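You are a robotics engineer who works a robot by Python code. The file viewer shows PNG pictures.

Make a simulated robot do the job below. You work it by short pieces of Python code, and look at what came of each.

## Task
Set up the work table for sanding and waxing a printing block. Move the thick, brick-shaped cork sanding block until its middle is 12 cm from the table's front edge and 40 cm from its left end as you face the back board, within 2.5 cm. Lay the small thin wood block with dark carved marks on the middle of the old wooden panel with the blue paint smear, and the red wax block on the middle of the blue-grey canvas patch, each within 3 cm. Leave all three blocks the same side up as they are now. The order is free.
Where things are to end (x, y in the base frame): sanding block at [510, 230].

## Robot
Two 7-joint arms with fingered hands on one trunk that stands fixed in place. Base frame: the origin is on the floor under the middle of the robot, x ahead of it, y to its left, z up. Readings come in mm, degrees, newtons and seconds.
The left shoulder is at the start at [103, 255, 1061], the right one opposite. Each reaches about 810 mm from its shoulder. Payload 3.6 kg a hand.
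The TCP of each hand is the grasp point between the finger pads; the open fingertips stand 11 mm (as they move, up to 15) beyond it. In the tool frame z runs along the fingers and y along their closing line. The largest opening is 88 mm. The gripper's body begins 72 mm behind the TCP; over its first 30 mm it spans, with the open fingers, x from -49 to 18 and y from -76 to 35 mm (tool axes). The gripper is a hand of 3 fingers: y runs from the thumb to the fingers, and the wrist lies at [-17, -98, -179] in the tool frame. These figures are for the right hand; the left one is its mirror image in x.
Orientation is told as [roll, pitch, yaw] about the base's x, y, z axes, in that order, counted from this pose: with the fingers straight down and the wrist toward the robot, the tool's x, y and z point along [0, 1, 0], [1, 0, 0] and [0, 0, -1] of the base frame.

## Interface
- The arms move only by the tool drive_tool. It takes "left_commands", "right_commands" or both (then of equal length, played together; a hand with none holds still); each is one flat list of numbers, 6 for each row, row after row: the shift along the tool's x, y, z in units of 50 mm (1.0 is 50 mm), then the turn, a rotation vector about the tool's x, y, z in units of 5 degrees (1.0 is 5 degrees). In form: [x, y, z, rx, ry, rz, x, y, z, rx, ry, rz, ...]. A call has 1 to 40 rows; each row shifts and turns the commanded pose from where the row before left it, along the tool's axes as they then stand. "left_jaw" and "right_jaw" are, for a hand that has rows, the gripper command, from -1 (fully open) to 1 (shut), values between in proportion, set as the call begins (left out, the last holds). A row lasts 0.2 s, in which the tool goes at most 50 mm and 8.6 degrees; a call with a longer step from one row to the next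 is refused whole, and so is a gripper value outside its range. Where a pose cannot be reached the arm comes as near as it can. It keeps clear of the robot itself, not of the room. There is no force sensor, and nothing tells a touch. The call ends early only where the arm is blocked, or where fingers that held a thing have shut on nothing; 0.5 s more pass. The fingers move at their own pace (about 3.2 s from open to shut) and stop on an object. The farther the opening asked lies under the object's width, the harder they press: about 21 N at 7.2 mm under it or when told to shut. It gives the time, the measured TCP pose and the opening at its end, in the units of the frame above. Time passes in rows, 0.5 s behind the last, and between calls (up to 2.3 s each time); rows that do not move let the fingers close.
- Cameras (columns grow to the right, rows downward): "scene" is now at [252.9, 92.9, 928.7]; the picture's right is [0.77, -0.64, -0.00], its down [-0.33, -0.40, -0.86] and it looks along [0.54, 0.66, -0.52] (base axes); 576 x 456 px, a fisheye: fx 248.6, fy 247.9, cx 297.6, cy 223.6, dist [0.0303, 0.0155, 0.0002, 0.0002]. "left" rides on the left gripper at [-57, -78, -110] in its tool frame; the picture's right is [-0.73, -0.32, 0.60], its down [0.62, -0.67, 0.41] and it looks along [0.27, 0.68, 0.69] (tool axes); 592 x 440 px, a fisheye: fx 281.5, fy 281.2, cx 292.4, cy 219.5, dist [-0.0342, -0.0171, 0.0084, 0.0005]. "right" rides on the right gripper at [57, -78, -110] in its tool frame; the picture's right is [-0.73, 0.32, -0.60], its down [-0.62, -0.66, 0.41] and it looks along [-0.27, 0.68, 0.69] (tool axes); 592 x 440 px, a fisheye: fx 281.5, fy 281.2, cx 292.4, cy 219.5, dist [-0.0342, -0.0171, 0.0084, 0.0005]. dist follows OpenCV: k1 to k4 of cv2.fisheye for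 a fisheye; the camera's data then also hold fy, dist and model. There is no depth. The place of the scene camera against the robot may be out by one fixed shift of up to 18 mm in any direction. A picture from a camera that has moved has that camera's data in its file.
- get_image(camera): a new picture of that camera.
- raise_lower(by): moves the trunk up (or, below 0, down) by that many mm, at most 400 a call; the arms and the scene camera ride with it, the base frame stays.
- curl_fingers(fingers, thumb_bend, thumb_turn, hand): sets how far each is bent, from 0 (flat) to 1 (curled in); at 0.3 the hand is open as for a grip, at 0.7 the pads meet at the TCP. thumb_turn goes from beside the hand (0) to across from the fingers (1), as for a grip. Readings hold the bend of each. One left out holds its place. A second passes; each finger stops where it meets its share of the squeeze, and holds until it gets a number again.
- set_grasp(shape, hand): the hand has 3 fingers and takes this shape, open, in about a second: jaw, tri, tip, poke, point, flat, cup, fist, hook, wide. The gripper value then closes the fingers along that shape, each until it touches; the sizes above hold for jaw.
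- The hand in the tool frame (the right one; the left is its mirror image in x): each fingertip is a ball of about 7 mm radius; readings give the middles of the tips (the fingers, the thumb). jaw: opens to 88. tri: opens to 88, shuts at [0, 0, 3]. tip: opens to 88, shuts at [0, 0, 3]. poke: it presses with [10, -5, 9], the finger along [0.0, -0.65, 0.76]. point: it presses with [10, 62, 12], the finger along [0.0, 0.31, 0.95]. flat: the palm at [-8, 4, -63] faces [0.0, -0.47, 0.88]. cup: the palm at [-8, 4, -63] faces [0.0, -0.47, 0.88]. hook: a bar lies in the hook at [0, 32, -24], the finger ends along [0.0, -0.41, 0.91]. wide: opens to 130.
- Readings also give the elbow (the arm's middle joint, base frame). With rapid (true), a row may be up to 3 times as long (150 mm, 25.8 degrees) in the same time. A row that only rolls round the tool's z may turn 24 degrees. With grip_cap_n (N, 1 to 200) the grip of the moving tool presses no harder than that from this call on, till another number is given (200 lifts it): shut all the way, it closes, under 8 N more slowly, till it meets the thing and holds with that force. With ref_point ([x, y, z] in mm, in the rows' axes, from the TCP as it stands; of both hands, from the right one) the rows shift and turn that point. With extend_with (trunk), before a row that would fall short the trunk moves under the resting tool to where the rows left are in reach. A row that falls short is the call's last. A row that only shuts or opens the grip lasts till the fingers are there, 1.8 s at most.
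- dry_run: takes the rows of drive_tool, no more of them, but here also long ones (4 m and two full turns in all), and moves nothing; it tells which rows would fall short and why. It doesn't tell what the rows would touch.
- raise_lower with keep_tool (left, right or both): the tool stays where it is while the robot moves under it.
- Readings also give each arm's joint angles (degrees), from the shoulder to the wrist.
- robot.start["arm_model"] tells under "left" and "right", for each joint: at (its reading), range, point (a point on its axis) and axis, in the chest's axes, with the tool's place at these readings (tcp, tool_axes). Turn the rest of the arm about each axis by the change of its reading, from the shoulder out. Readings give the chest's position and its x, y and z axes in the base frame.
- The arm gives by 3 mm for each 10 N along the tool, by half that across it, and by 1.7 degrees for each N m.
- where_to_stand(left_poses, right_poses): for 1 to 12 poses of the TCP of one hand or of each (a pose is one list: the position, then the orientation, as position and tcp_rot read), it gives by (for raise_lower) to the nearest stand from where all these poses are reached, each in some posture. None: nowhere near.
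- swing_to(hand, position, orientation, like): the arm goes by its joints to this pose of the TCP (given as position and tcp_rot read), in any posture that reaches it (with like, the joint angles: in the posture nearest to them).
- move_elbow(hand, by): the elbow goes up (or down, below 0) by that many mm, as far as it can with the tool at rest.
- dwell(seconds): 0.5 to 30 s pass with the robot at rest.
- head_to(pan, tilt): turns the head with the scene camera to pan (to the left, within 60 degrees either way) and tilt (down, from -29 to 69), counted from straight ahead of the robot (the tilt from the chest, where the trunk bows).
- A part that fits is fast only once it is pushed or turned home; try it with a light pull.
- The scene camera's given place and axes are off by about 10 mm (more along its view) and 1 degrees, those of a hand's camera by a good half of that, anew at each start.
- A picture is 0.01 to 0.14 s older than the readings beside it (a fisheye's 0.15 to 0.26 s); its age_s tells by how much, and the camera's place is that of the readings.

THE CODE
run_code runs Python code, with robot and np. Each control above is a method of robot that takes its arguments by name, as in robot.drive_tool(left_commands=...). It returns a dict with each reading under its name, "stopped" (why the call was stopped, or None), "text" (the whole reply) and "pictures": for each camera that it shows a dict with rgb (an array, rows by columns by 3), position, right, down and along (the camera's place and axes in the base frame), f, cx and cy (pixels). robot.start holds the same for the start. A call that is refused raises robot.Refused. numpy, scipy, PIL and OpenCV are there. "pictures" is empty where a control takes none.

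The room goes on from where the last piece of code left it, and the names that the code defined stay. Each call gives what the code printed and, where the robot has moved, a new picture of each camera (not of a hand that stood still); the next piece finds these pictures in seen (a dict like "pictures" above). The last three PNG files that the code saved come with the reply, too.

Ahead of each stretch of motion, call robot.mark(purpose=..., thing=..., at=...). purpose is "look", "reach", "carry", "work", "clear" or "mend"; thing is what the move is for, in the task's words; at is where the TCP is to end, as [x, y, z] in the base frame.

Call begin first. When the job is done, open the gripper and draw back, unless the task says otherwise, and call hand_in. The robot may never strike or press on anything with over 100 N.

Request:
begin()

```text
The code runs in /workdir/runs/start0.
time_s: 0.0
left_position: [349.1, 438.8, 1124.5]
left_tcp_rot: [-0.1, 0.1, 0.0]
left_gripper_width: 87.8
left_shape: jaw
left_bend: [0.3, 0.3, 0.97]
left_fingertips: [[-9.7, 51.7, 3.2], [9.8, 50.8, 3.8], [0.0, -51.1, 1.9]]
left_joint angles: [23.4, 87.2, 50.1, 121.1, 100.6, -111.5, 31.4]
left_elbow: [118.5, 566.0, 1072.1]
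right_position: [410.6, 47.5, 1154.1]
right_tcp_rot: [0.0, 0.0, 0.0]
right_gripper_width: 87.6
right_shape: jaw
right_bend: [0.3, 0.3, 0.97]
right_fingertips: [[10.1, 50.7, 2.3], [-9.7, 50.3, 3.2], [0.3, -50.9, 1.0]]
right_joint angles: [134.7, 2.0, -67.4, 96.2, -92.8, 112.8, -87.4]
right_elbow: [359.4, -239.0, 1236.3]
trunk travel left (down, up): [-207.0, 551.0]
chest position: [86.6, 1.2, 1064.5]
chest axes: [[0.9754, 0.0001, -0.2203], [-0.0004, 1.0, -0.0015], [0.2203, 0.0015, 0.9754]]
head pan, tilt: [50.5, 30.9]
at 0 s; pictures: scene, right, left
```

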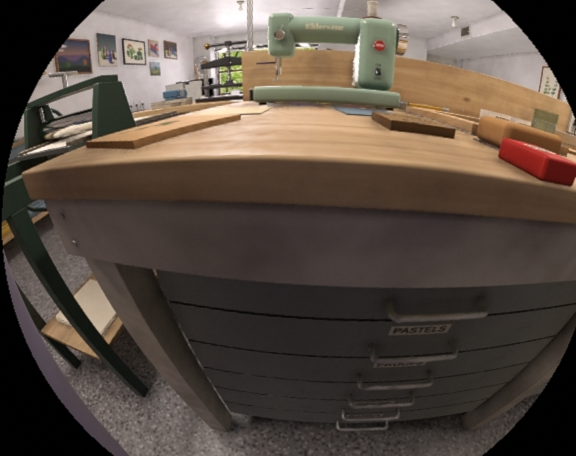

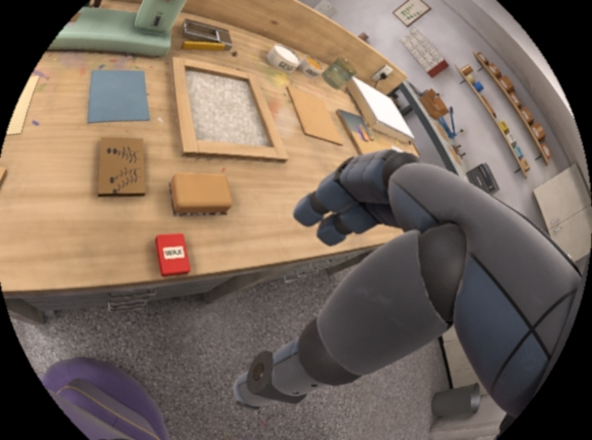

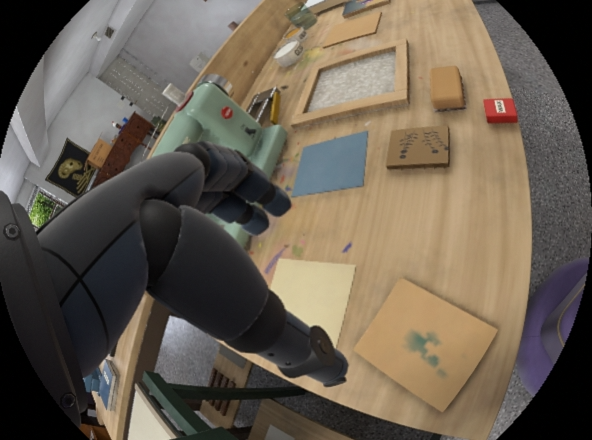

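```python
import cv2, json
from PIL import Image
S=robot.start
for k,v in S.items():
    if k not in('pictures','text'): print(k,v)
for c,p in S['pictures'].items():
    print(c,{k:v for k,v in p.items() if k!='rgb'})
    Image.fromarray(p['rgb']).resize((p['rgb'].shape[1]*2,p['rgb'].shape[0]*2),Image.BICUBIC).save(f'{c}0.png')
```

```text
stopped None
time_s 0.0
left_position [349.1, 438.8, 1124.5]
left_tcp_rot [-0.1, 0.1, 0.0]
left_gripper_width 87.8
left_shape jaw
left_bend [0.3, 0.3, 0.97]
left_fingertips [[-9.7, 51.7, 3.2], [9.8, 50.8, 3.8], [0.0, -51.1, 1.9]]
left_joint angles [23.4, 87.2, 50.1, 121.1, 100.6, -111.5, 31.4]
left_elbow [118.5, 566.0, 1072.1]
right_position [410.6, 47.5, 1154.1]
right_tcp_rot [0.0, 0.0, 0.0]
right_gripper_width 87.6
right_shape jaw
right_bend [0.3, 0.3, 0.97]
right_fingertips [[10.1, 50.7, 2.3], [-9.7, 50.3, 3.2], [0.3, -50.9, 1.0]]
right_joint angles [134.7, 2.0, -67.4, 96.2, -92.8, 112.8, -87.4]
right_elbow [359.4, -239.0, 1236.3]
trunk travel left (down, up) [-207.0, 551.0]
chest position [86.6, 1.2, 1064.5]
chest axes [[0.9754, 0.0001, -0.2203], [-0.0004, 1.0, -0.0015], [0.2203, 0.0015, 0.9754]]
head pan, tilt [50.5, 30.9]
arm_model {'left': {'at': [23.37, 87.22, 50.08, 121.15, 100.57, -111.54, 31.41], 'range': [[-66.0, 170.0], [-23.0, 147.0], [-147.0, 147.0], [2.0, 144.0], [-164.0, 164.0], [-115.0, 115.0], [-172.0, 172.0]], 'point': [[16.3, 185.0, 0.6], [16.3, 253.0, 0.7], [18.1, 346.5, -3.3], [30.4, 565.7, 15.3], [56.5, 546.4, 106.3], [101.9, 451.2, 271.4], [143.9, 451.3, 235.9]], 'axis': [[0.0003, -1.0, -0.0015], [0.9167, -0.0003, 0.3996], [-0.019, -0.9989, 0.0429], [0.9592, -0.0303, -0.2811], [-0.2316, 0.486, -0.8427], [-0.3353, -0.853, -0.3998], [-0.7644, -0.0017, 0.6448]], 'slides': [False, False, False, False, False, False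, False], 'tcp': [237.1, 434.9, 118.6], 'tool_axes': [[-0.0008, 1.0, 0.0018], [0.9749, 0.0004, 0.2224], [0.2224, 0.0019, -0.9749]]}, 'right': {'at': [134.69, 2.05, -67.4, 96.23, -92.77, 112.75, -87.36], 'range': [[-66.0, 170.0], [-23.0, 147.0], [-147.0, 147.0], [2.0, 144.0], [-164.0, 164.0], [-115.0, 115.0], [-172.0, 172.0]], 'point': [[16.4, -188.2, 0.1], [16.5, -256.2, 0.0], [82.7, -259.6, 66.0], [230.2, -240.7, 228.6], [220.1, -154.0, 270.1], [156.8, 26.3, 313.0], [198.8, 26.4, 277.5]], 'axis': [[0.0003, -1.0, -0.0015], [0.7056, 0.0013, -0.7086], [0.7082, -0.0365, 0.7051], [-0.661, -0.3851, 0.644], [-0.3234, 0.9207, 0.2186], [-0.6444, -0.0451, -0.7634], [0.7641, 0.0015, -0.6451]], 'slides': [False, False, False, False, False, False, False], 'tcp': [291.9, 43.4, 160.2], 'tool_axes': [[-0.0005, 1.0, 0.0017], [0.975, 0.0001, 0.222], [0.222, 0.0018, -0.975]]}}
scene {'position': array([252.9,  92.9, 928.7]), 'right': array([ 0.7719, -0.6357, -0.0016]), 'down': array([-0.3292, -0.3976, -0.8565]), 'along': array([ 0.5439,  0.6617, -0.5162]), 'f': 248.6, 'cx': 297.6, 'cy': 223.6, 'fy': 247.9, 'dist': array([0.0303, 0.0155, 0.0002, 0.0002]), 'model': 'fisheye', 'age_s': 0.185}
right {'position': array([ 331.2,  103.8, 1263.2]), 'right': array([ 0.3202, -0.7341,  0.5988]), 'down': array([-0.6652, -0.6243, -0.4096]), 'along': array([ 0.6746, -0.2672, -0.6882]), 'f': 281.5, 'cx': 292.4, 'cy': 219.5, 'fy': 281.2, 'dist': array([-0.0342, -0.0171,  0.0084,  0.0005]), 'model': 'fisheye', 'age_s': 0.18}
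left {'position': array([ 271.2,  382.3, 1234.3]), 'right': array([-0.3191, -0.735 , -0.5982]), 'down': array([-0.6657,  0.6232, -0.4106]), 'along': array([ 0.6746,  0.2672, -0.6881]), 'f': 281.5, 'cx': 292.4, 'cy': 219.5, 'fy': 281.2, 'dist': array([-0.0342, -0.0171,  0.0084,  0.0005]), 'model': 'fisheye', 'age_s': 0.198}
at 0 s; pictures: scene0.png, right0.png, left0.png
```

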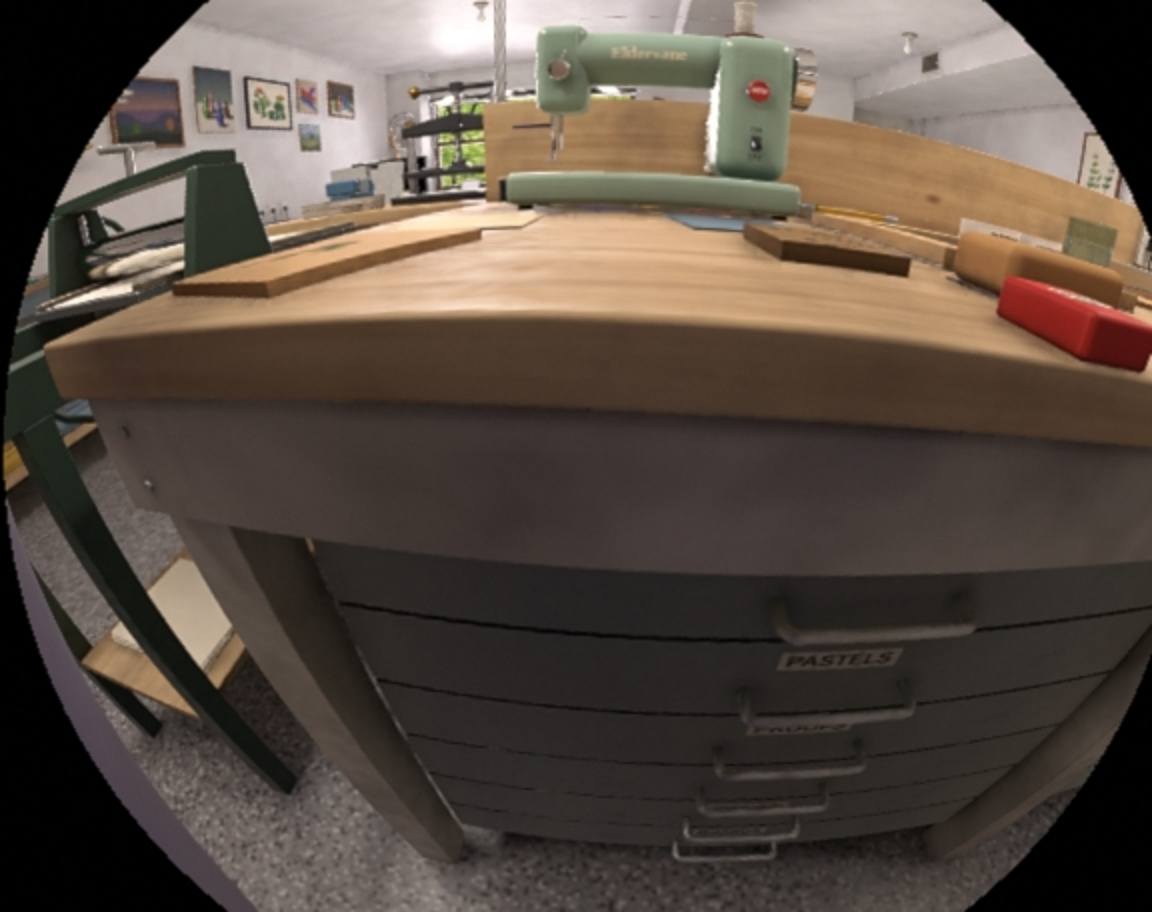

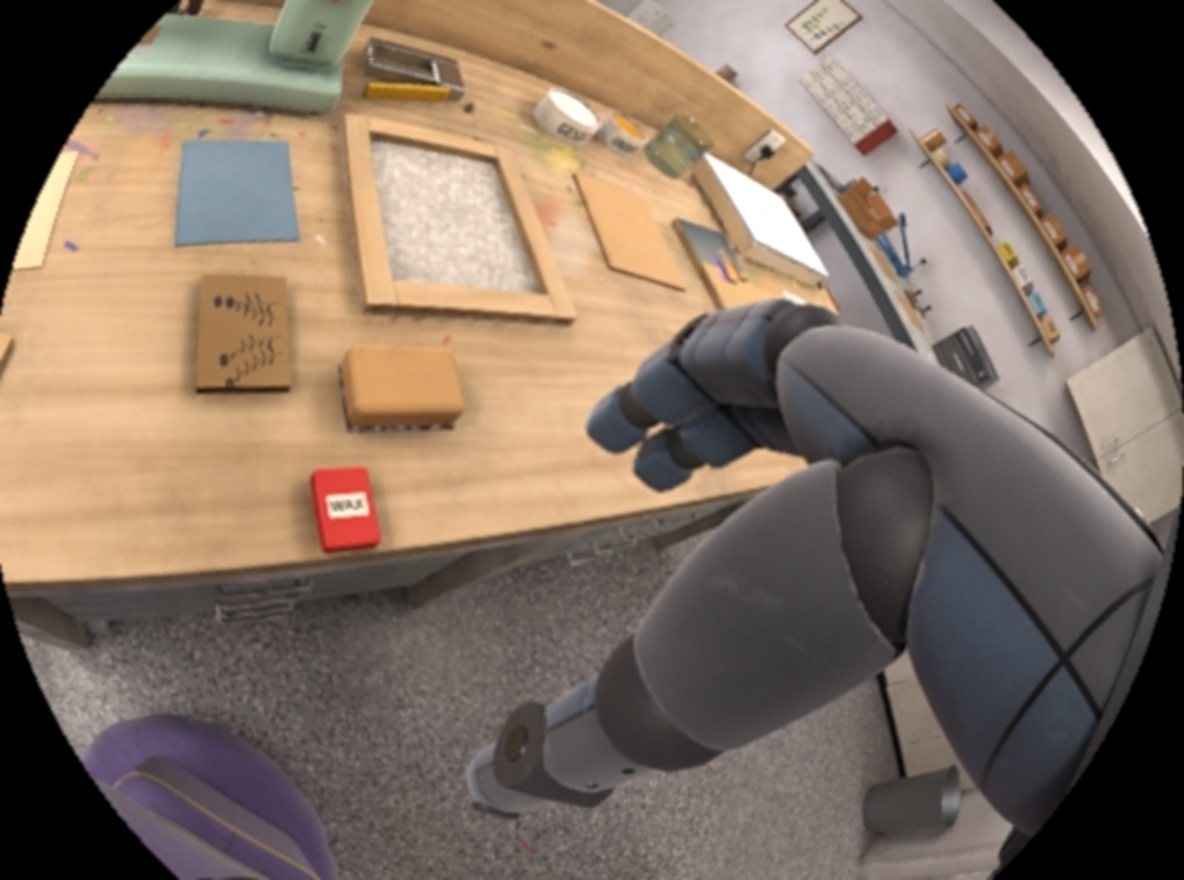

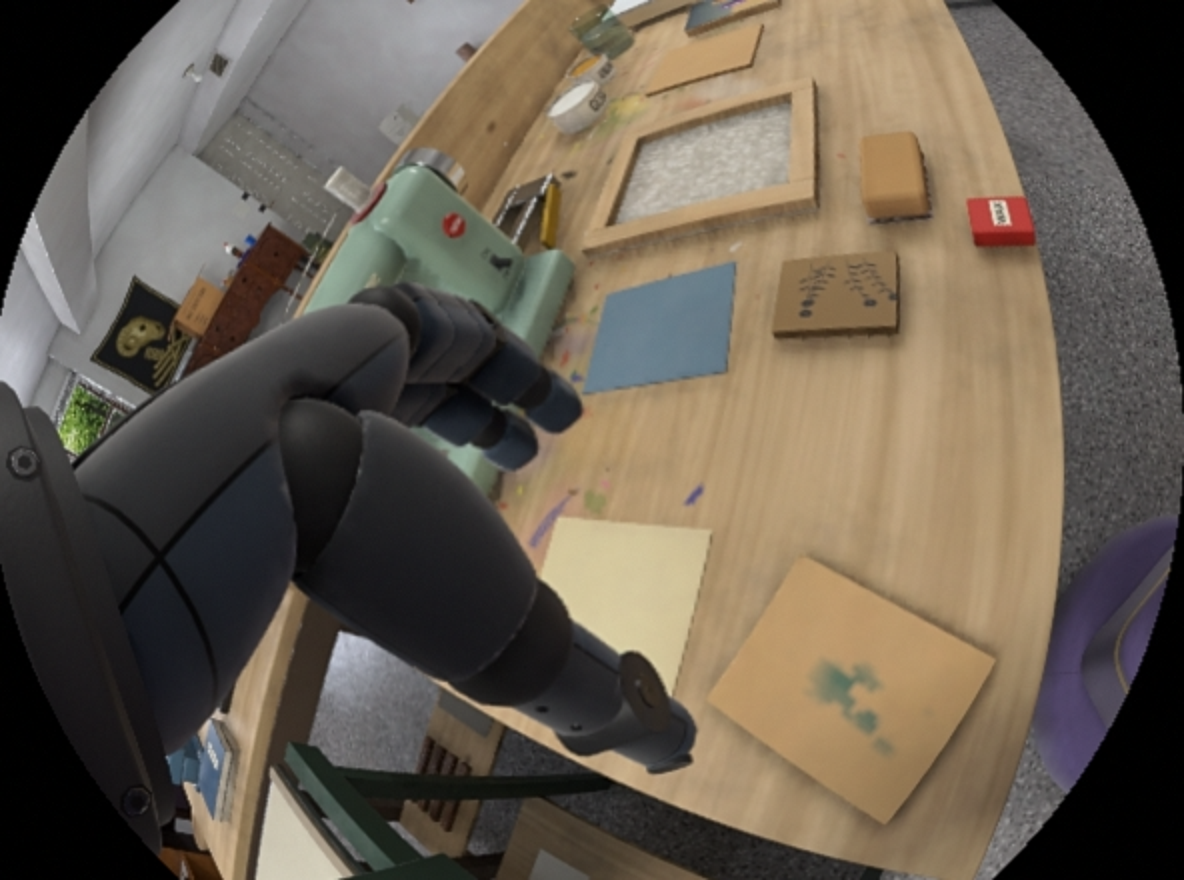

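```python
from scipy.spatial.transform import Rotation as Rot
from scipy.optimize import least_squares
def K(p): return np.array([[p['f'],0,p['cx']],[0,p['fy'],p['cy']],[0,0,1.]])
def Rc(p): return np.array([p['right'],p['down'],p['along']]).T
def ray(p,uv):
    x=(uv[0]-p['cx'])/p['f']; y=(uv[1]-p['cy'])/p['fy']
    td=np.hypot(x,y); k=p['dist']; t=td
    for i in range(30):
        f=t*(1+k[0]*t**2+k[1]*t**4+k[2]*t**6+k[3]*t**8)-td
        t-=f/(1+3*k[0]*t**2+5*k[1]*t**4+7*k[2]*t**6+9*k[3]*t**8)
    s=np.sin(t)/max(td,1e-9)
    d=Rc(p)@np.array([x*s,y*s,np.cos(t)])
    return d/np.linalg.norm(d)
def proj(p,P):
    P=np.asarray(P,float)
    q=(P-np.array(p['position']))@Rc(p)
    r=np.hypot(q[...,0],q[...,1]); t=np.arctan2(r,q[...,2]); k=p['dist']
    td=t*(1+k[0]*t**2+k[1]*t**4+k[2]*t**6+k[3]*t**8)
    s=td/np.maximum(r,1e-9)
    return np.stack([p['cx']+p['f']*q[...,0]*s,p['cy']+p['fy']*q[...,1]*s],-1)
def onz(p,uv,z):
    d=ray(p,uv); o=np.array(p['position']); return o+d*(z-o[2])/d[2]
def tri(obs):
    A=np.zeros((3,3));b=np.zeros(3)
    for p,uv in obs:
        d=ray(p,uv);M=np.eye(3)-np.outer(d,d);A+=M;b+=M@np.array(p['position'])
    X=np.linalg.solve(A,b)
    return X,[np.round(proj(p,X)-uv,1) for p,uv in obs]
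def crop(p,x0,y0,x1,y1,s,name,pts=None):
    im=cv2.resize(p['rgb'][y0:y1,x0:x1],None,fx=s,fy=s,interpolation=cv2.INTER_CUBIC).copy()
    for x in range((x0//10+1)*10,x1,10):
        X=int((x-x0+.5)*s); cv2.line(im,(X,0),(X,6),(255,255,255),1)
        if x%20==0: cv2.putText(im,str(x),(X-12,18),0,.4,(255,255,255),1)
    for y in range((y0//10+1)*10,y1,10):
        Y=int((y-y0+.5)*s); cv2.line(im,(0,Y),(6,Y),(255,255,255),1)
        if y%20==0: cv2.putText(im,str(y),(8,Y+4),0,.4,(255,255,255),1)
    if pts is not None:
        for u,v in pts: cv2.circle(im,(int((u-x0+.5)*s),int((v-y0+.5)*s)),3,(0,255,0),1)
    Image.fromarray(im).save(name)
def ortho(p,z,x0,x1,y0,y1,s=2,name=None,grid=50):
    xs=x1-(np.arange(int((x1-x0)*s))+.5)/s; ys=y1-(np.arange(int((y1-y0)*s))+.5)/s
    X,Y=np.meshgrid(xs,ys,indexing='ij')
    uv=proj(p,np.stack([X,Y,np.full_like(X,z)],-1)).astype(np.float32)
    im=cv2.remap(p['rgb'],uv[...,0],uv[...,1],cv2.INTER_CUBIC)
    if name:
        o=im.copy()
        for x in range(int(np.ceil(x0/grid))*grid,x1,grid):
            r=int((x1-x)*s); cv2.line(o,(0,r),(o.shape[1],r),(255,255,255),1)
        for y in range(int(np.ceil(y0/grid))*grid,y1,grid):
            c=int((y1-y)*s); cv2.line(o,(c,0),(c,o.shape[0]),(255,255,255),1)
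        o=cv2.addWeighted(o,.3,im,.7,0)
        for x in range(int(np.ceil(x0/grid))*grid,x1,grid): cv2.putText(o,str(x),(2,int((x1-x)*s)-2),0,.4,(0,255,255),1)
        for y in range(int(np.ceil(y0/grid))*grid,y1,grid): cv2.putText(o,str(y),(int((y1-y)*s)+2,12),0,.4,(0,255,255),1)
        Image.fromarray(o).save(name)
    return im
P0=S['pictures']
crop(P0['right'],70,55,250,290,5,'a.png')
crop(P0['left'],280,50,530,210,5,'b.png')
crop(P0['scene'],330,85,576,200,5,'c.png')
```

```text
at 0 s; pictures: a.png, b.png, c.png
```

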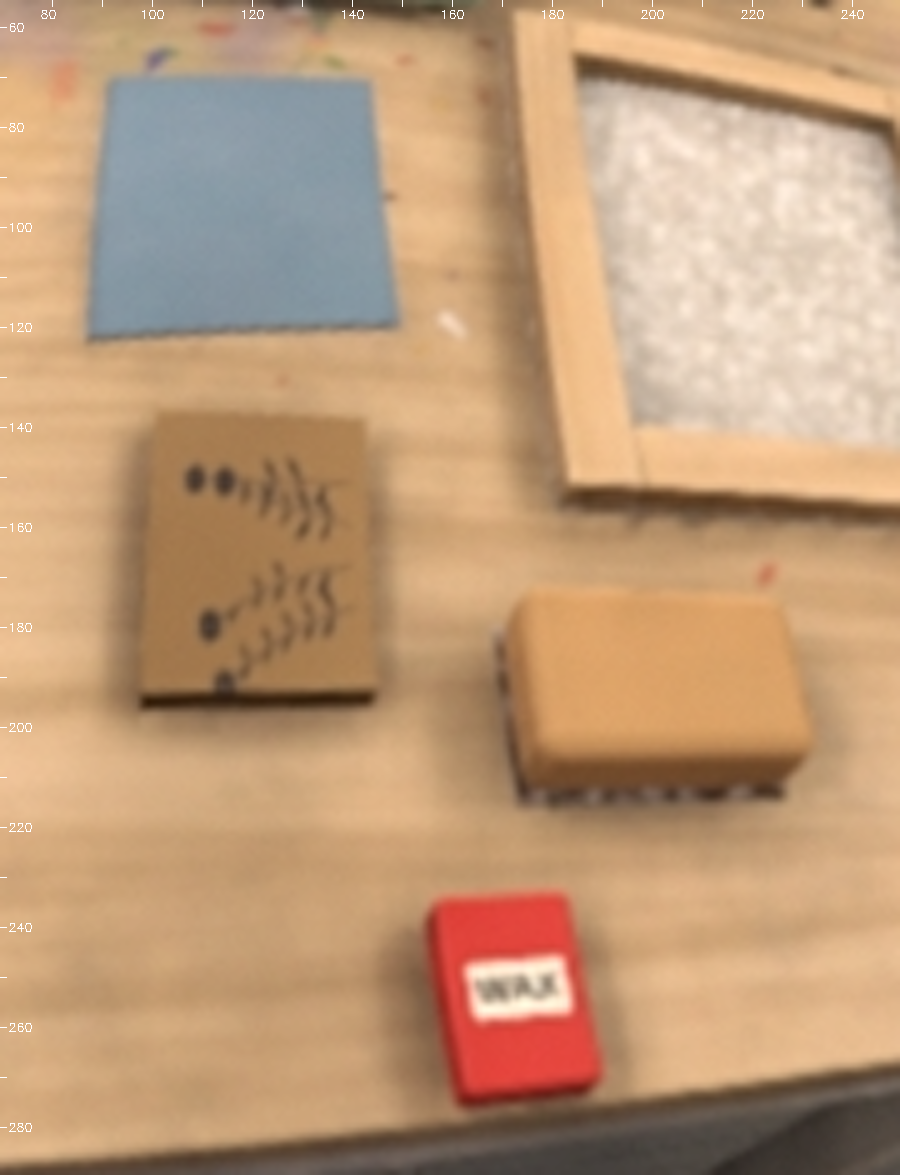

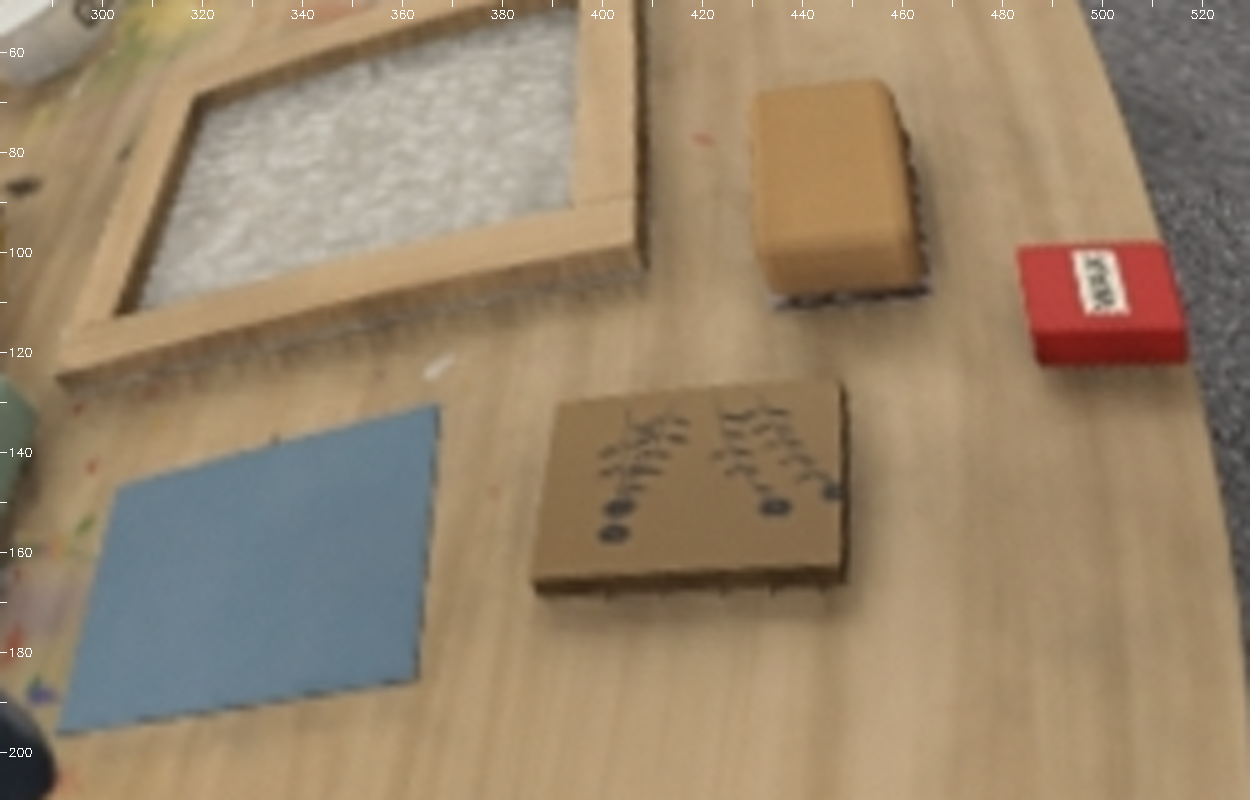

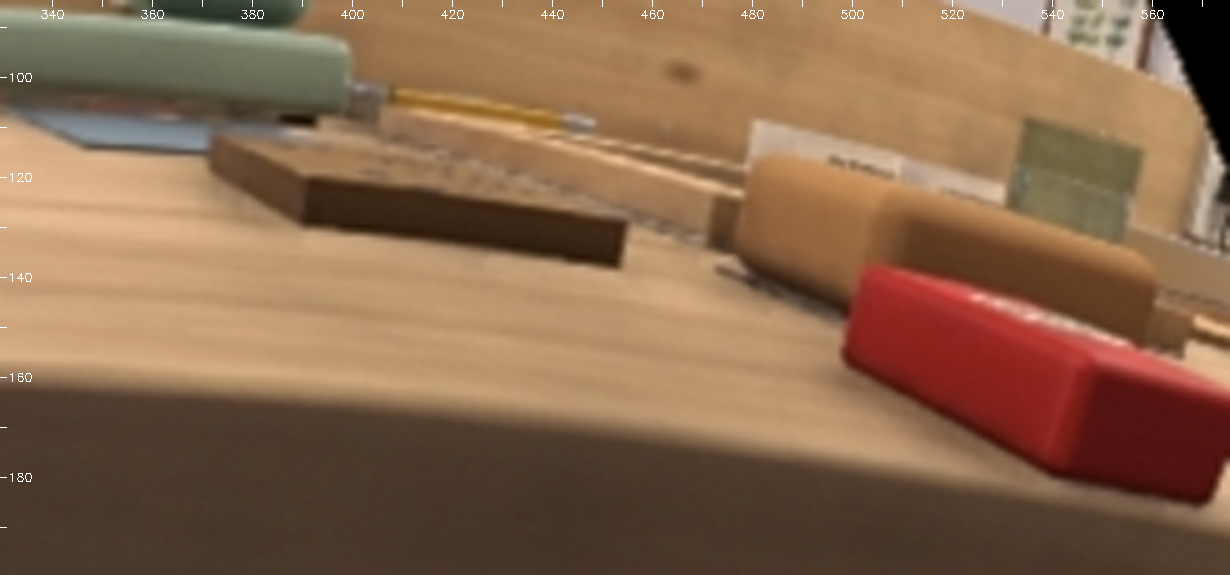

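```python
def cp(x0,y0,s): return lambda X,Y:np.array([x0+X/s-.5,y0+Y/s-.5])
r=cp(70,55,5); l=cp(280,50,5); sc=cp(330,85,5)
pairs={
'cv_BL':(r(108,76),l(58,735),None),'cv_BR':(r(371,81),l(117,487),None),'cv_FR':(r(401,326),l(440,404),None),'cv_FL':(r(87,341),l(418,680),sc(85,148)),
'wb_BL':(r(156,411),l(533,580),sc(210,135)),'wb_BR':(r(366,419),l(558,402),None),'wb_FR':(r(378,689),l(841,377),sc(628,222)),'wb_FL':(r(139,694),l(841,566),sc(305,177)),
'wb_FLb':(r(141,709),l(846,583),sc(303,225)),
'dot1':(r(195,479),l(613,533),None),'dot2':(r(225,481),l(619,508),None),'dot3':(r(210,625),l(775,508),None),
'wx_BL':(r(432,900),l(1018,246),sc(865,266)),'wx_BR':(r(568,892),l(1165,241),None),'wx_FL':(r(461,1097),l(1188,329),sc(1088,355)),
'wx_lab':(r(518,987),l(1099,282),None),
'white':(r(452,324),l(438,369),None),'red':(r(767,574),l(704,140),None),'blue':(r(158,60),l(40,692),None),'green':(r(335,63),l(85,524),None),'red2':(r(405,60),l(92,467),None),
'fr_FL':(r(568,486),l(636,244),None),'fr_in':(r(575,56),l(115,316),None),
}
for k,(a,b,c) in pairs.items():
    X,e=tri([(P0['right'],a),(P0['left'],b)])
    print(k,X.round(1),e, None if c is None else (proj(P0['scene'],X)-c).round(1))
```

```text
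cv_BL [673.1 502.8 871.2] [array([ 0.8, -1.5]), array([1.5, 1. ])] None
cv_BR [778.8 426.5 865.9] [array([ 0.7, -1.3]), array([1.2, 0.8])] None
cv_FR [683.8 302.7 863.2] [array([ 0.8, -1.5]), array([1.4, 1. ])] None
cv_FL [579.6 380.9 866. ] [array([ 1.1, -2.3]), array([2.1, 1.5])] [-8.4 11.2]
wb_BL [572.8 329.5 875.8] [array([ 1. , -2.2]), array([1.9, 1.4])] [-11.4  12.6]
wb_BR [631.8 274.1 873.2] [array([ 0.9, -1.9]), array([1.6, 1.2])] None
wb_FR [556.4 196.7 870.4] [array([ 1.1, -2.4]), array([2. , 1.4])] [-18.3  19.5]
wb_FL [497.7 253.3 873. ] [array([ 1.4, -3.3]), array([2.8, 2. ])] [-17.2  19.9]
wb_FLb [498.6 252.9 862.5] [array([ 1.3, -3.1]), array([2.6, 1.9])] [-16.9  19. ]
dot1 [565.8 298.1 874.6] [array([ 1.2, -2.7]), array([2.3, 1.7])] None
dot2 [573.4 290.  874. ] [array([ 1.1, -2.4]), array([2.1, 1.5])] None
dot3 [531.4 253.1 873. ] [array([ 1.2, -2.8]), array([2.4, 1.7])] None
wx_BL [500.9 137.8 916.7] [array([ 3.1, -9.1]), array([7. , 4.3])] [-19.5 -15.3]
wx_BR [492.9 103.1 924.9] [array([-6.2, 10.7]), array([-7.9, -7.2])] None
wx_FL [467.6  96.9 878. ] [array([ 1.3, -3.7]), array([2.7, 1.8])] [-35.1  30.4]
wx_lab [506.3 101.6 877.2] [array([ 1.2, -3.1]), array([2.4, 1.6])] None
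white [704.4 291.1 860.3] [array([ 0.7, -1.4]), array([1.2, 0.9])] None
red [715.5 123.6 855.9] [array([ 0.6, -1.2]), array([1. , 0.7])] None
blue [703.1 501.9 867.6] [array([ 0.9, -1.9]), array([1.8, 1.2])] None
green [773.2 447.8 866.1] [array([ 0.7, -1.4]), array([1.3, 0.9])] None
red2 [805.9 430.5 864.7] [array([ 0.6, -1.1]), array([1.1, 0.7])] None
fr_FL [666.8 200.7 876.7] [array([ 0.9, -1.8]), array([1.5, 1.1])] None
fr_in [868.1 374.6 880.7] [array([ 0.6, -1. ]), array([0.9, 0.6])] None
at 0 s; pictures: none, as the robot has not moved
```

```python
ortho(P0['right'],863,150,1000,-250,800,1.2,'a.png')
ortho(P0['left'],863,150,1000,-250,800,1.2,'b.png');
```

```text
at 0 s; pictures: a.png, b.png
```

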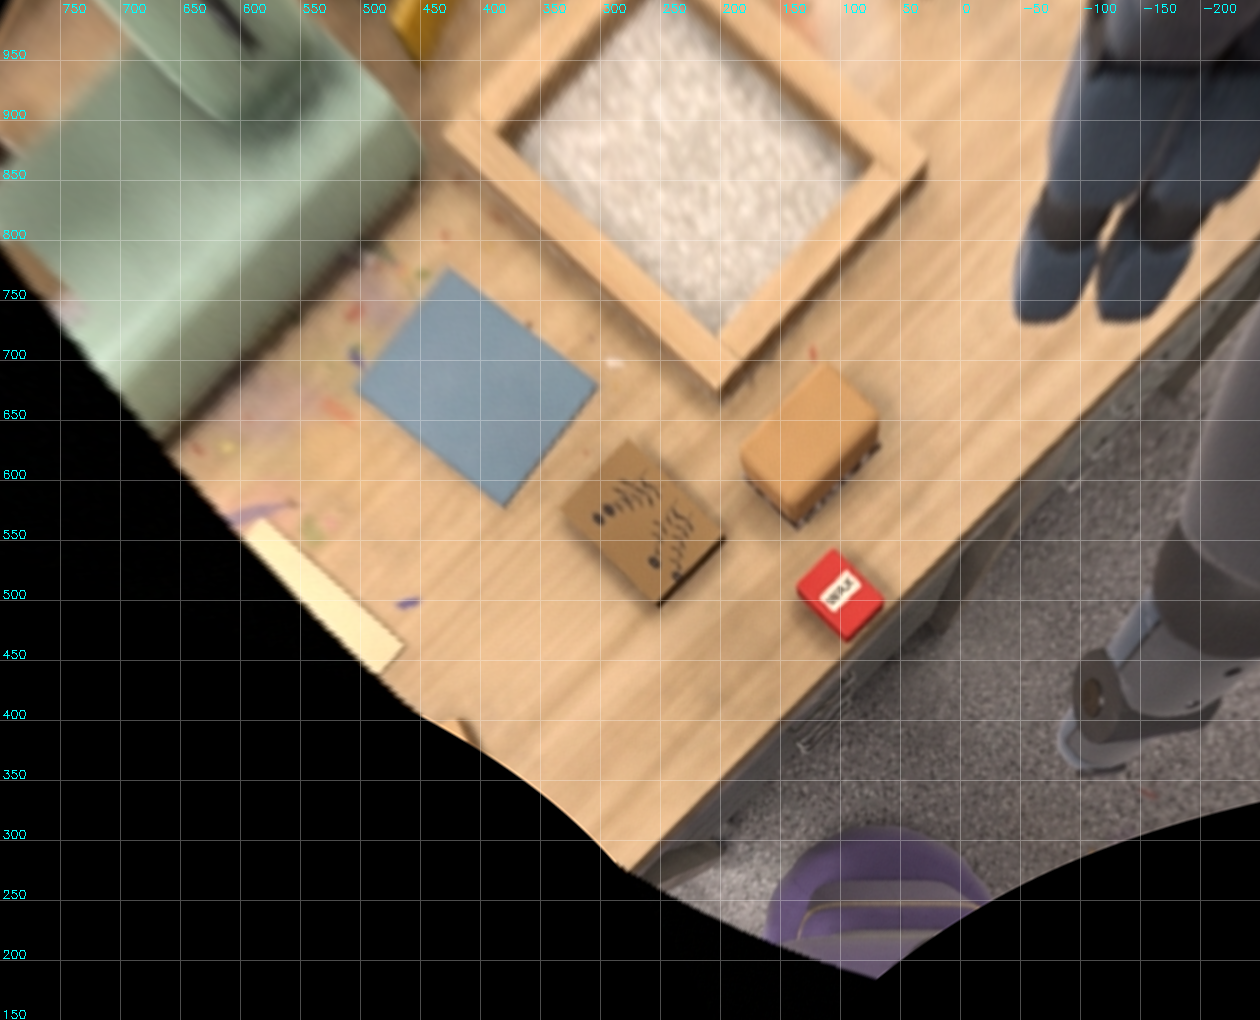

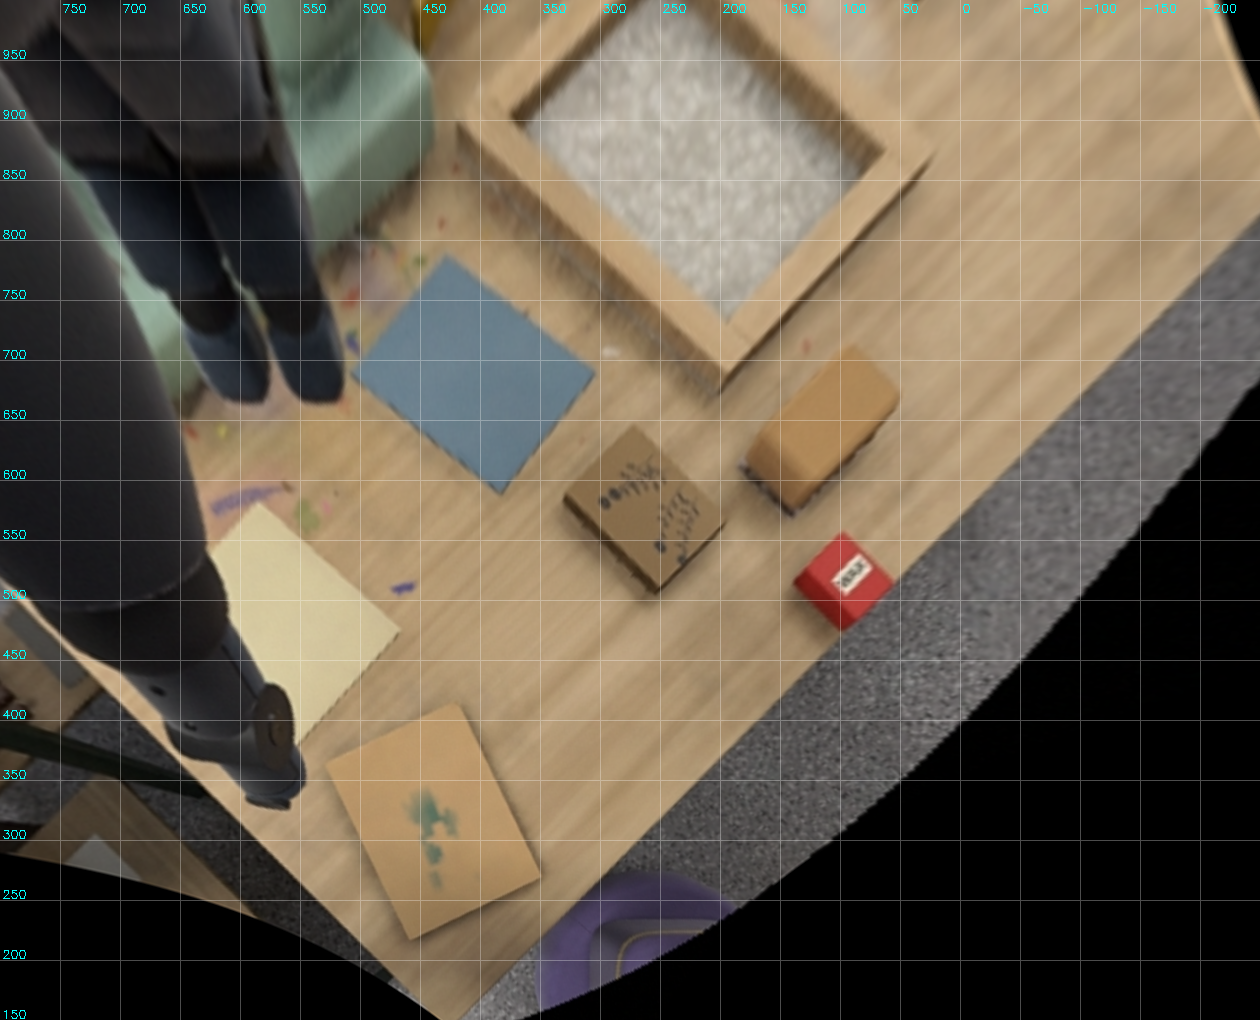

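```python
R0=np.array([[0,1,0],[1,0,0],[0,0,-1.]]).T
def Rt(rpy): return Rot.from_euler('xyz',rpy,degrees=True).as_matrix()@R0
def tips(S,h): return np.array(S[h+'_position'])+np.array(S[h+'_fingertips'])@Rt(S[h+'_tcp_rot']).T
def drawtips(S,p,h,box,s,name):
    x0,y0,x1,y1=box
    im=cv2.resize(p['rgb'][y0:y1,x0:x1],None,fx=s,fy=s,interpolation=cv2.INTER_CUBIC)
    im=(255*(im/255.)**.6).astype(np.uint8)
    for T in tips(S,h):
        u,v=proj(p,T); rr=7/np.linalg.norm(T-p['position'])*p['f']
        print(h,u,v,rr)
        cv2.circle(im,(int((u-x0+.5)*s),int((v-y0+.5)*s)),int(rr*s),(0,255,0),1)
    Image.fromarray(im).save(name)
drawtips(S,P0['left'],'left',(200,160,380,400),4,'a.png')
drawtips(S,P0['right'],'right',(210,170,390,420),4,'b.png')
for h in('left','right'):
    R=Rt(S[h+'_tcp_rot']); print(R.T@(P0[h]['position']-np.array(S[h+'_position'])), (R.T@Rc(P0[h])).T.round(4))
L=[[565,263,875,0,0,-43],[318,440,882,0,0,-65],[505,101,876,0,0,-45],[680,403,877,0,0,-45]]
print(robot.where_to_stand(left_poses=L)['text'])
print(robot.where_to_stand(left_poses=L,right_poses=[[630,128,882,0,0,45],[510,230,882,0,0,45]])['text'])
print(robot.where_to_stand(left_poses=L+[[630,128,882,0,0,45],[510,230,882,0,0,45]])['text'])
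```

```text
left 279.5866129079898 202.63669660531144 11.055233325201728
left 259.04133788190813 223.0668003687801 10.70453499917693
left 330.5192974295453 363.68961504446355 15.402564519458199
right 306.48303492294133 200.34981518961163 11.10772805797555
right 327.28582130947984 220.91851341332944 10.719791235760805
right 256.3049647181741 359.88739622539185 15.54407874068814
[ -56.69131341  -78.09151841 -109.56509361] [[-0.734  -0.3181  0.6   ]
 [ 0.6239 -0.665   0.4107]
 [ 0.2684  0.6758  0.6865]]
[  56.3  -79.4 -109.1] [[-0.7341  0.3202 -0.5988]
 [-0.6243 -0.6652  0.4096]
 [-0.2672  0.6746  0.6882]]
by: -200.0
by: -200.0
by: -200.0
at 0 s; pictures: scene, a.png, b.png
```

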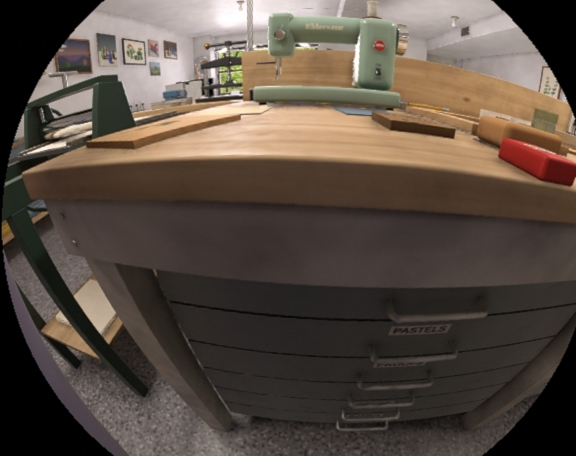

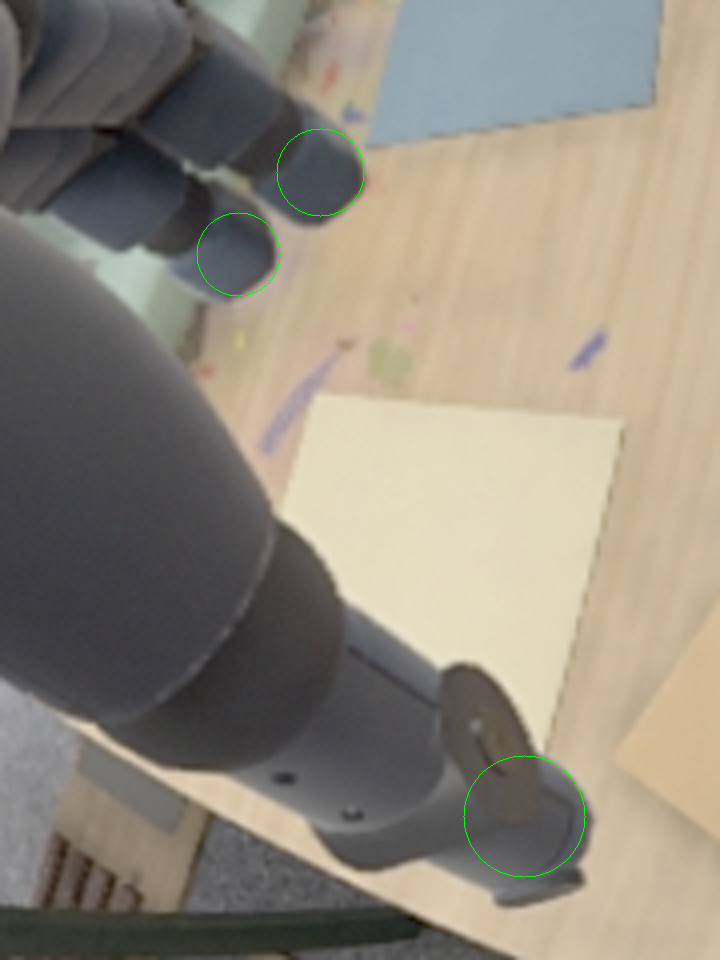

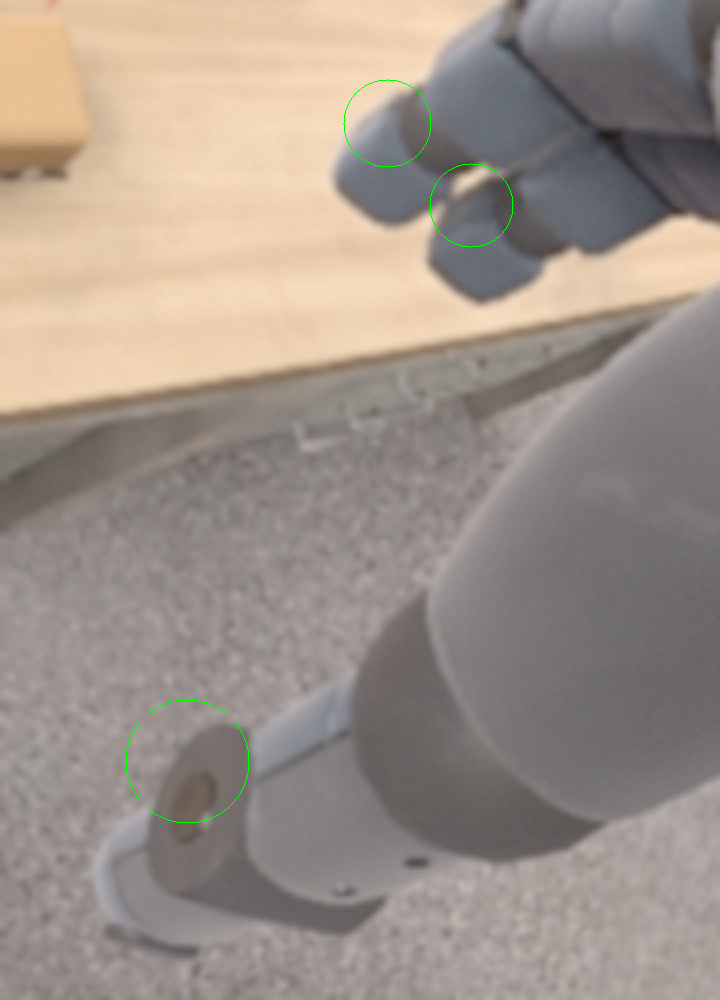

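```python
for h,ps in (('left',L+[[630,128,882,0,0,45],[510,230,882,0,0,45],[680,403,877,0,0,0],[680,403,877,0,0,45],[505,101,876,0,0,45],[318,440,882,0,0,25],[318,440,882,0,0,-20]]),('right',[[630,128,882,0,0,45],[510,230,882,0,0,45],[505,101,876,0,0,45]])):
    for p in ps:
        print(h,p,robot.where_to_stand(**{h+'_poses':[p]})['text'].split('\n')[0])
AM=S['arm_model']
def fk(h,q):
    m=AM[h]; R=np.eye(3); t=np.zeros(3); pts=[]
    for i in range(7):
        a=np.array(m['axis'][i]); a/=np.linalg.norm(a); p=np.array(m['point'][i])
        pts.append(R@p+t)
        Ri=Rot.from_rotvec(a*np.radians(q[i]-m['at'][i])).as_matrix()
        t=R@(p-Ri@p)+t; R=R@Ri
    return R@np.array(m['tcp'])+t, R@np.array(m['tool_axes']).T, np.array(pts)
def fkw(h,q,cp_,ca):
    C=np.array(ca).T; p,R,pts=fk(h,q)
    return C@p+cp_, C@R, pts@C.T+cp_
for h in('left','right'):
    p,R,pts=fkw(h,S[h+'_joint angles'],np.array(S['chest position']),S['chest axes']); print(p.round(1),R.round(3),pts.round(0))
```

```text
left [565, 263, 875, 0, 0, -43] by: 0.0
left [318, 440, 882, 0, 0, -65] by: 0.0
left [505, 101, 876, 0, 0, -45] by: 0.0
left [680, 403, 877, 0, 0, -45] by: -200.0
left [630, 128, 882, 0, 0, 45] by: 0.0
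left [510, 230, 882, 0, 0, 45] by: 0.0
left [680, 403, 877, 0, 0, 0] by: -100.0
left [680, 403, 877, 0, 0, 45] by: -100.0
left [505, 101, 876, 0, 0, 45] by: 0.0
left [318, 440, 882, 0, 0, 25] by: 100.0
left [318, 440, 882, 0, 0, -20] by: 0.0
right [630, 128, 882, 0, 0, 45] by: -200.0
right [510, 230, 882, 0, 0, 45] by: -100.0
right [505, 101, 876, 0, 0, 45] by: 0.0
[ 343.9  436.3 1127.6] [[-0.     1.     0.003]
 [ 1.     0.    -0.001]
 [-0.001  0.003 -1.   ]] [[ 103.  186. 1061.]
 [ 103.  254. 1061.]
 [ 103.  348. 1057.]
 [ 119.  567. 1072.]
 [ 165.  548. 1155.]
 [ 245.  453. 1306.]
 [ 279.  453. 1262.]]
[ 406.6   45.  1156.4] [[-0.001  1.     0.002]
 [ 1.     0.001 -0.001]
 [-0.001  0.002 -1.   ]] [[ 103. -187. 1061.]
 [ 103. -255. 1061.]
 [ 182. -258. 1111.]
 [ 362. -239. 1237.]
 [ 361. -152. 1280.]
 [ 308.   28. 1335.]
 [ 342.   28. 1291.]]
at 0 s; pictures: scene
```

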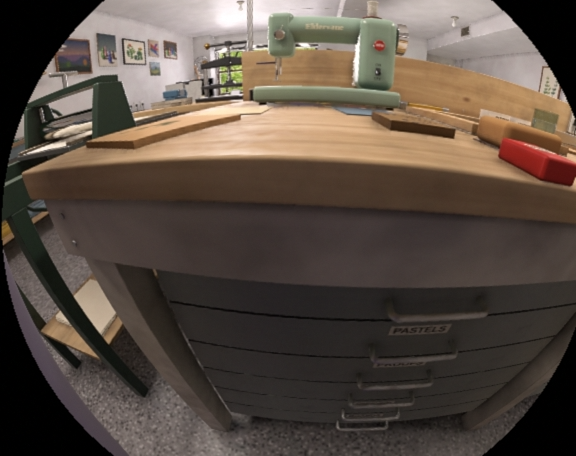

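```python
def rows_from(p0,R0_,poses):
    rows=[];p=np.array(p0,float);R=R0_.copy()
    for pn,Rn in poses:
        pn=np.array(pn,float)
        d=R.T@(pn-p)/50; w=np.degrees(Rot.from_matrix(R.T@Rn).as_rotvec())/5
        rows+= [float(x) for x in list(d)+list(w)]; p=pn;R=Rn
    return rows
def PP(l): return [(np.array(x[:3],float),Rt(x[3:])) for x in l]
def dry(h,l,St=None):
    St=St or S
    try:
        o=robot.dry_run(**{h+'_commands':rows_from(St[h+'_position'],Rt(St[h+'_tcp_rot']),PP(l))})
        return o
    except robot.Refused as e: return {'text':'REFUSED '+str(e)}
o=dry('left',[[565,263,950,0,0,-43],[565,263,875,0,0,-43],[565,263,950,0,0,-43],[318,440,950,0,0,-65],[318,440,882,0,0,-65]]);print(o['text'],o.keys())
for yaw in(-45,-20,0,20,45):
    print(yaw,dry('left',[[505,101,950,0,0,yaw],[505,101,876,0,0,yaw],[505,101,950,0,0,yaw],[680,403,950,0,0,yaw],[680,403,877,0,0,yaw]])['text'])
print(dry('left',[[630,128,950,0,0,45],[630,128,882,0,0,45],[630,128,920,0,0,45],[510,230,920,0,0,45],[510,230,882,0,0,45]])['text'])
```

```text
every row is in reach
left fingertips at the last pose, as now bent (base frame): [[329.0, 388.0, 881.0], [347.0, 397.0, 881.0], [295.0, 485.0, 883.0]] dict_keys(['stopped', 'text', 'every row is in reach', 'left fingertips at the last pose, as now bent (base frame)', 'pictures'])
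-45 every row is in reach
left fingertips at the last pose, as now bent (base frame): [[707.0, 359.0, 876.0], [722.0, 373.0, 876.0], [642.0, 438.0, 878.0]]
-20 every row is in reach
left fingertips at the last pose, as now bent (base frame): [[723.0, 375.0, 876.0], [730.0, 394.0, 876.0], [630.0, 419.0, 878.0]]
0 every row is in reach
left fingertips at the last pose, as now bent (base frame): [[729.0, 392.0, 876.0], [729.0, 412.0, 876.0], [627.0, 402.0, 878.0]]
20 left hand would fall short: row 1, 2, 3 (row 1: joint 2 at its end (1 is at the shoulder); short by 36.0 mm and 1.0 degrees; another posture of the arm reaches the last pose; with extend_with the robot looks for a place from which the rows are in reach)
left fingertips at the last pose, as now bent (base frame): [[730.0, 410.0, 876.0], [723.0, 429.0, 876.0], [630.0, 384.0, 878.0]]
45 left hand would fall short: row 1, 2, 3, 4 (row 1: joint 2 at its end (1 is at the shoulder); short by 73.0 mm and 8.0 degrees; another posture of the arm reaches the last pose; with extend_with the robot looks for a place from which the rows are in reach)
left fingertips at the last pose, as now bent (base frame): [[722.0, 431.0, 876.0], [707.0, 445.0, 876.0], [642.0, 366.0, 878.0]]
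left hand would fall short: row 1, 2, 3, 4 (row 1: joint 2 at its end (1 is at the shoulder); short by 85.0 mm and 9.0 degrees; another posture of the arm reaches the last pose; with extend_with the robot looks for a place from which the rows are in reach)
left fingertips at the last pose, as now bent (base frame): [[552.0, 258.0, 881.0], [537.0, 272.0, 881.0], [472.0, 193.0, 882.0]]
at 0 s; pictures: scene
```

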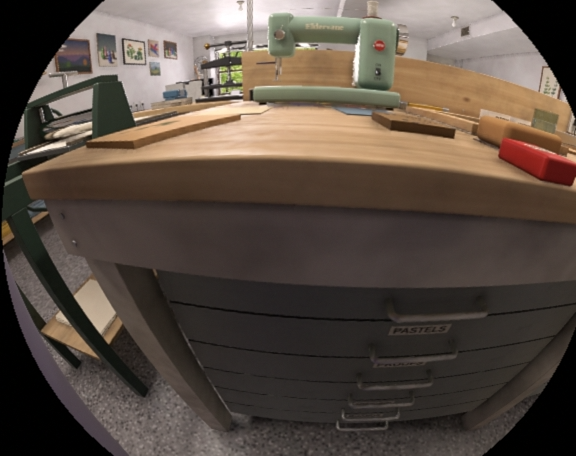

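```python
print(dry('right',[[630,128,950,0,0,45],[630,128,882,0,0,45],[630,128,920,0,0,45],[510,230,920,0,0,45],[510,230,882,0,0,45],[510,230,980,0,0,45],[450,-50,1050,0,0,10]])['text'])
print(dry('right',[[450,-150,1100,0,0,20]])['text'])
print(dry('right',[[450,-150,1100,0,0,20],[630,128,950,0,0,45],[630,128,882,0,0,45],[630,128,920,0,0,45],[510,230,920,0,0,45],[510,230,882,0,0,45]])['text'])
ortho(P0['left'],874,480,660,170,350,5,'a.png',grid=20)
ortho(P0['left'],868,200,440,320,560,4,'b.png',grid=20);
crop(P0['scene'],10,90,290,200,4,'c.png')
```

```text
every row is in reach
right fingertips at the last pose, as now bent (base frame): [[498.0, -33.0, 1048.0], [501.0, -53.0, 1048.0], [399.0, -61.0, 1050.0]]
every row is in reach
right fingertips at the last pose, as now bent (base frame): [[494.0, -125.0, 1098.0], [501.0, -144.0, 1098.0], [401.0, -169.0, 1100.0]]
every row is in reach
right fingertips at the last pose, as now bent (base frame): [[538.0, 271.0, 880.0], [552.0, 257.0, 880.0], [473.0, 192.0, 882.0]]
at 0 s; pictures: scene, a.png, b.png, c.png
```

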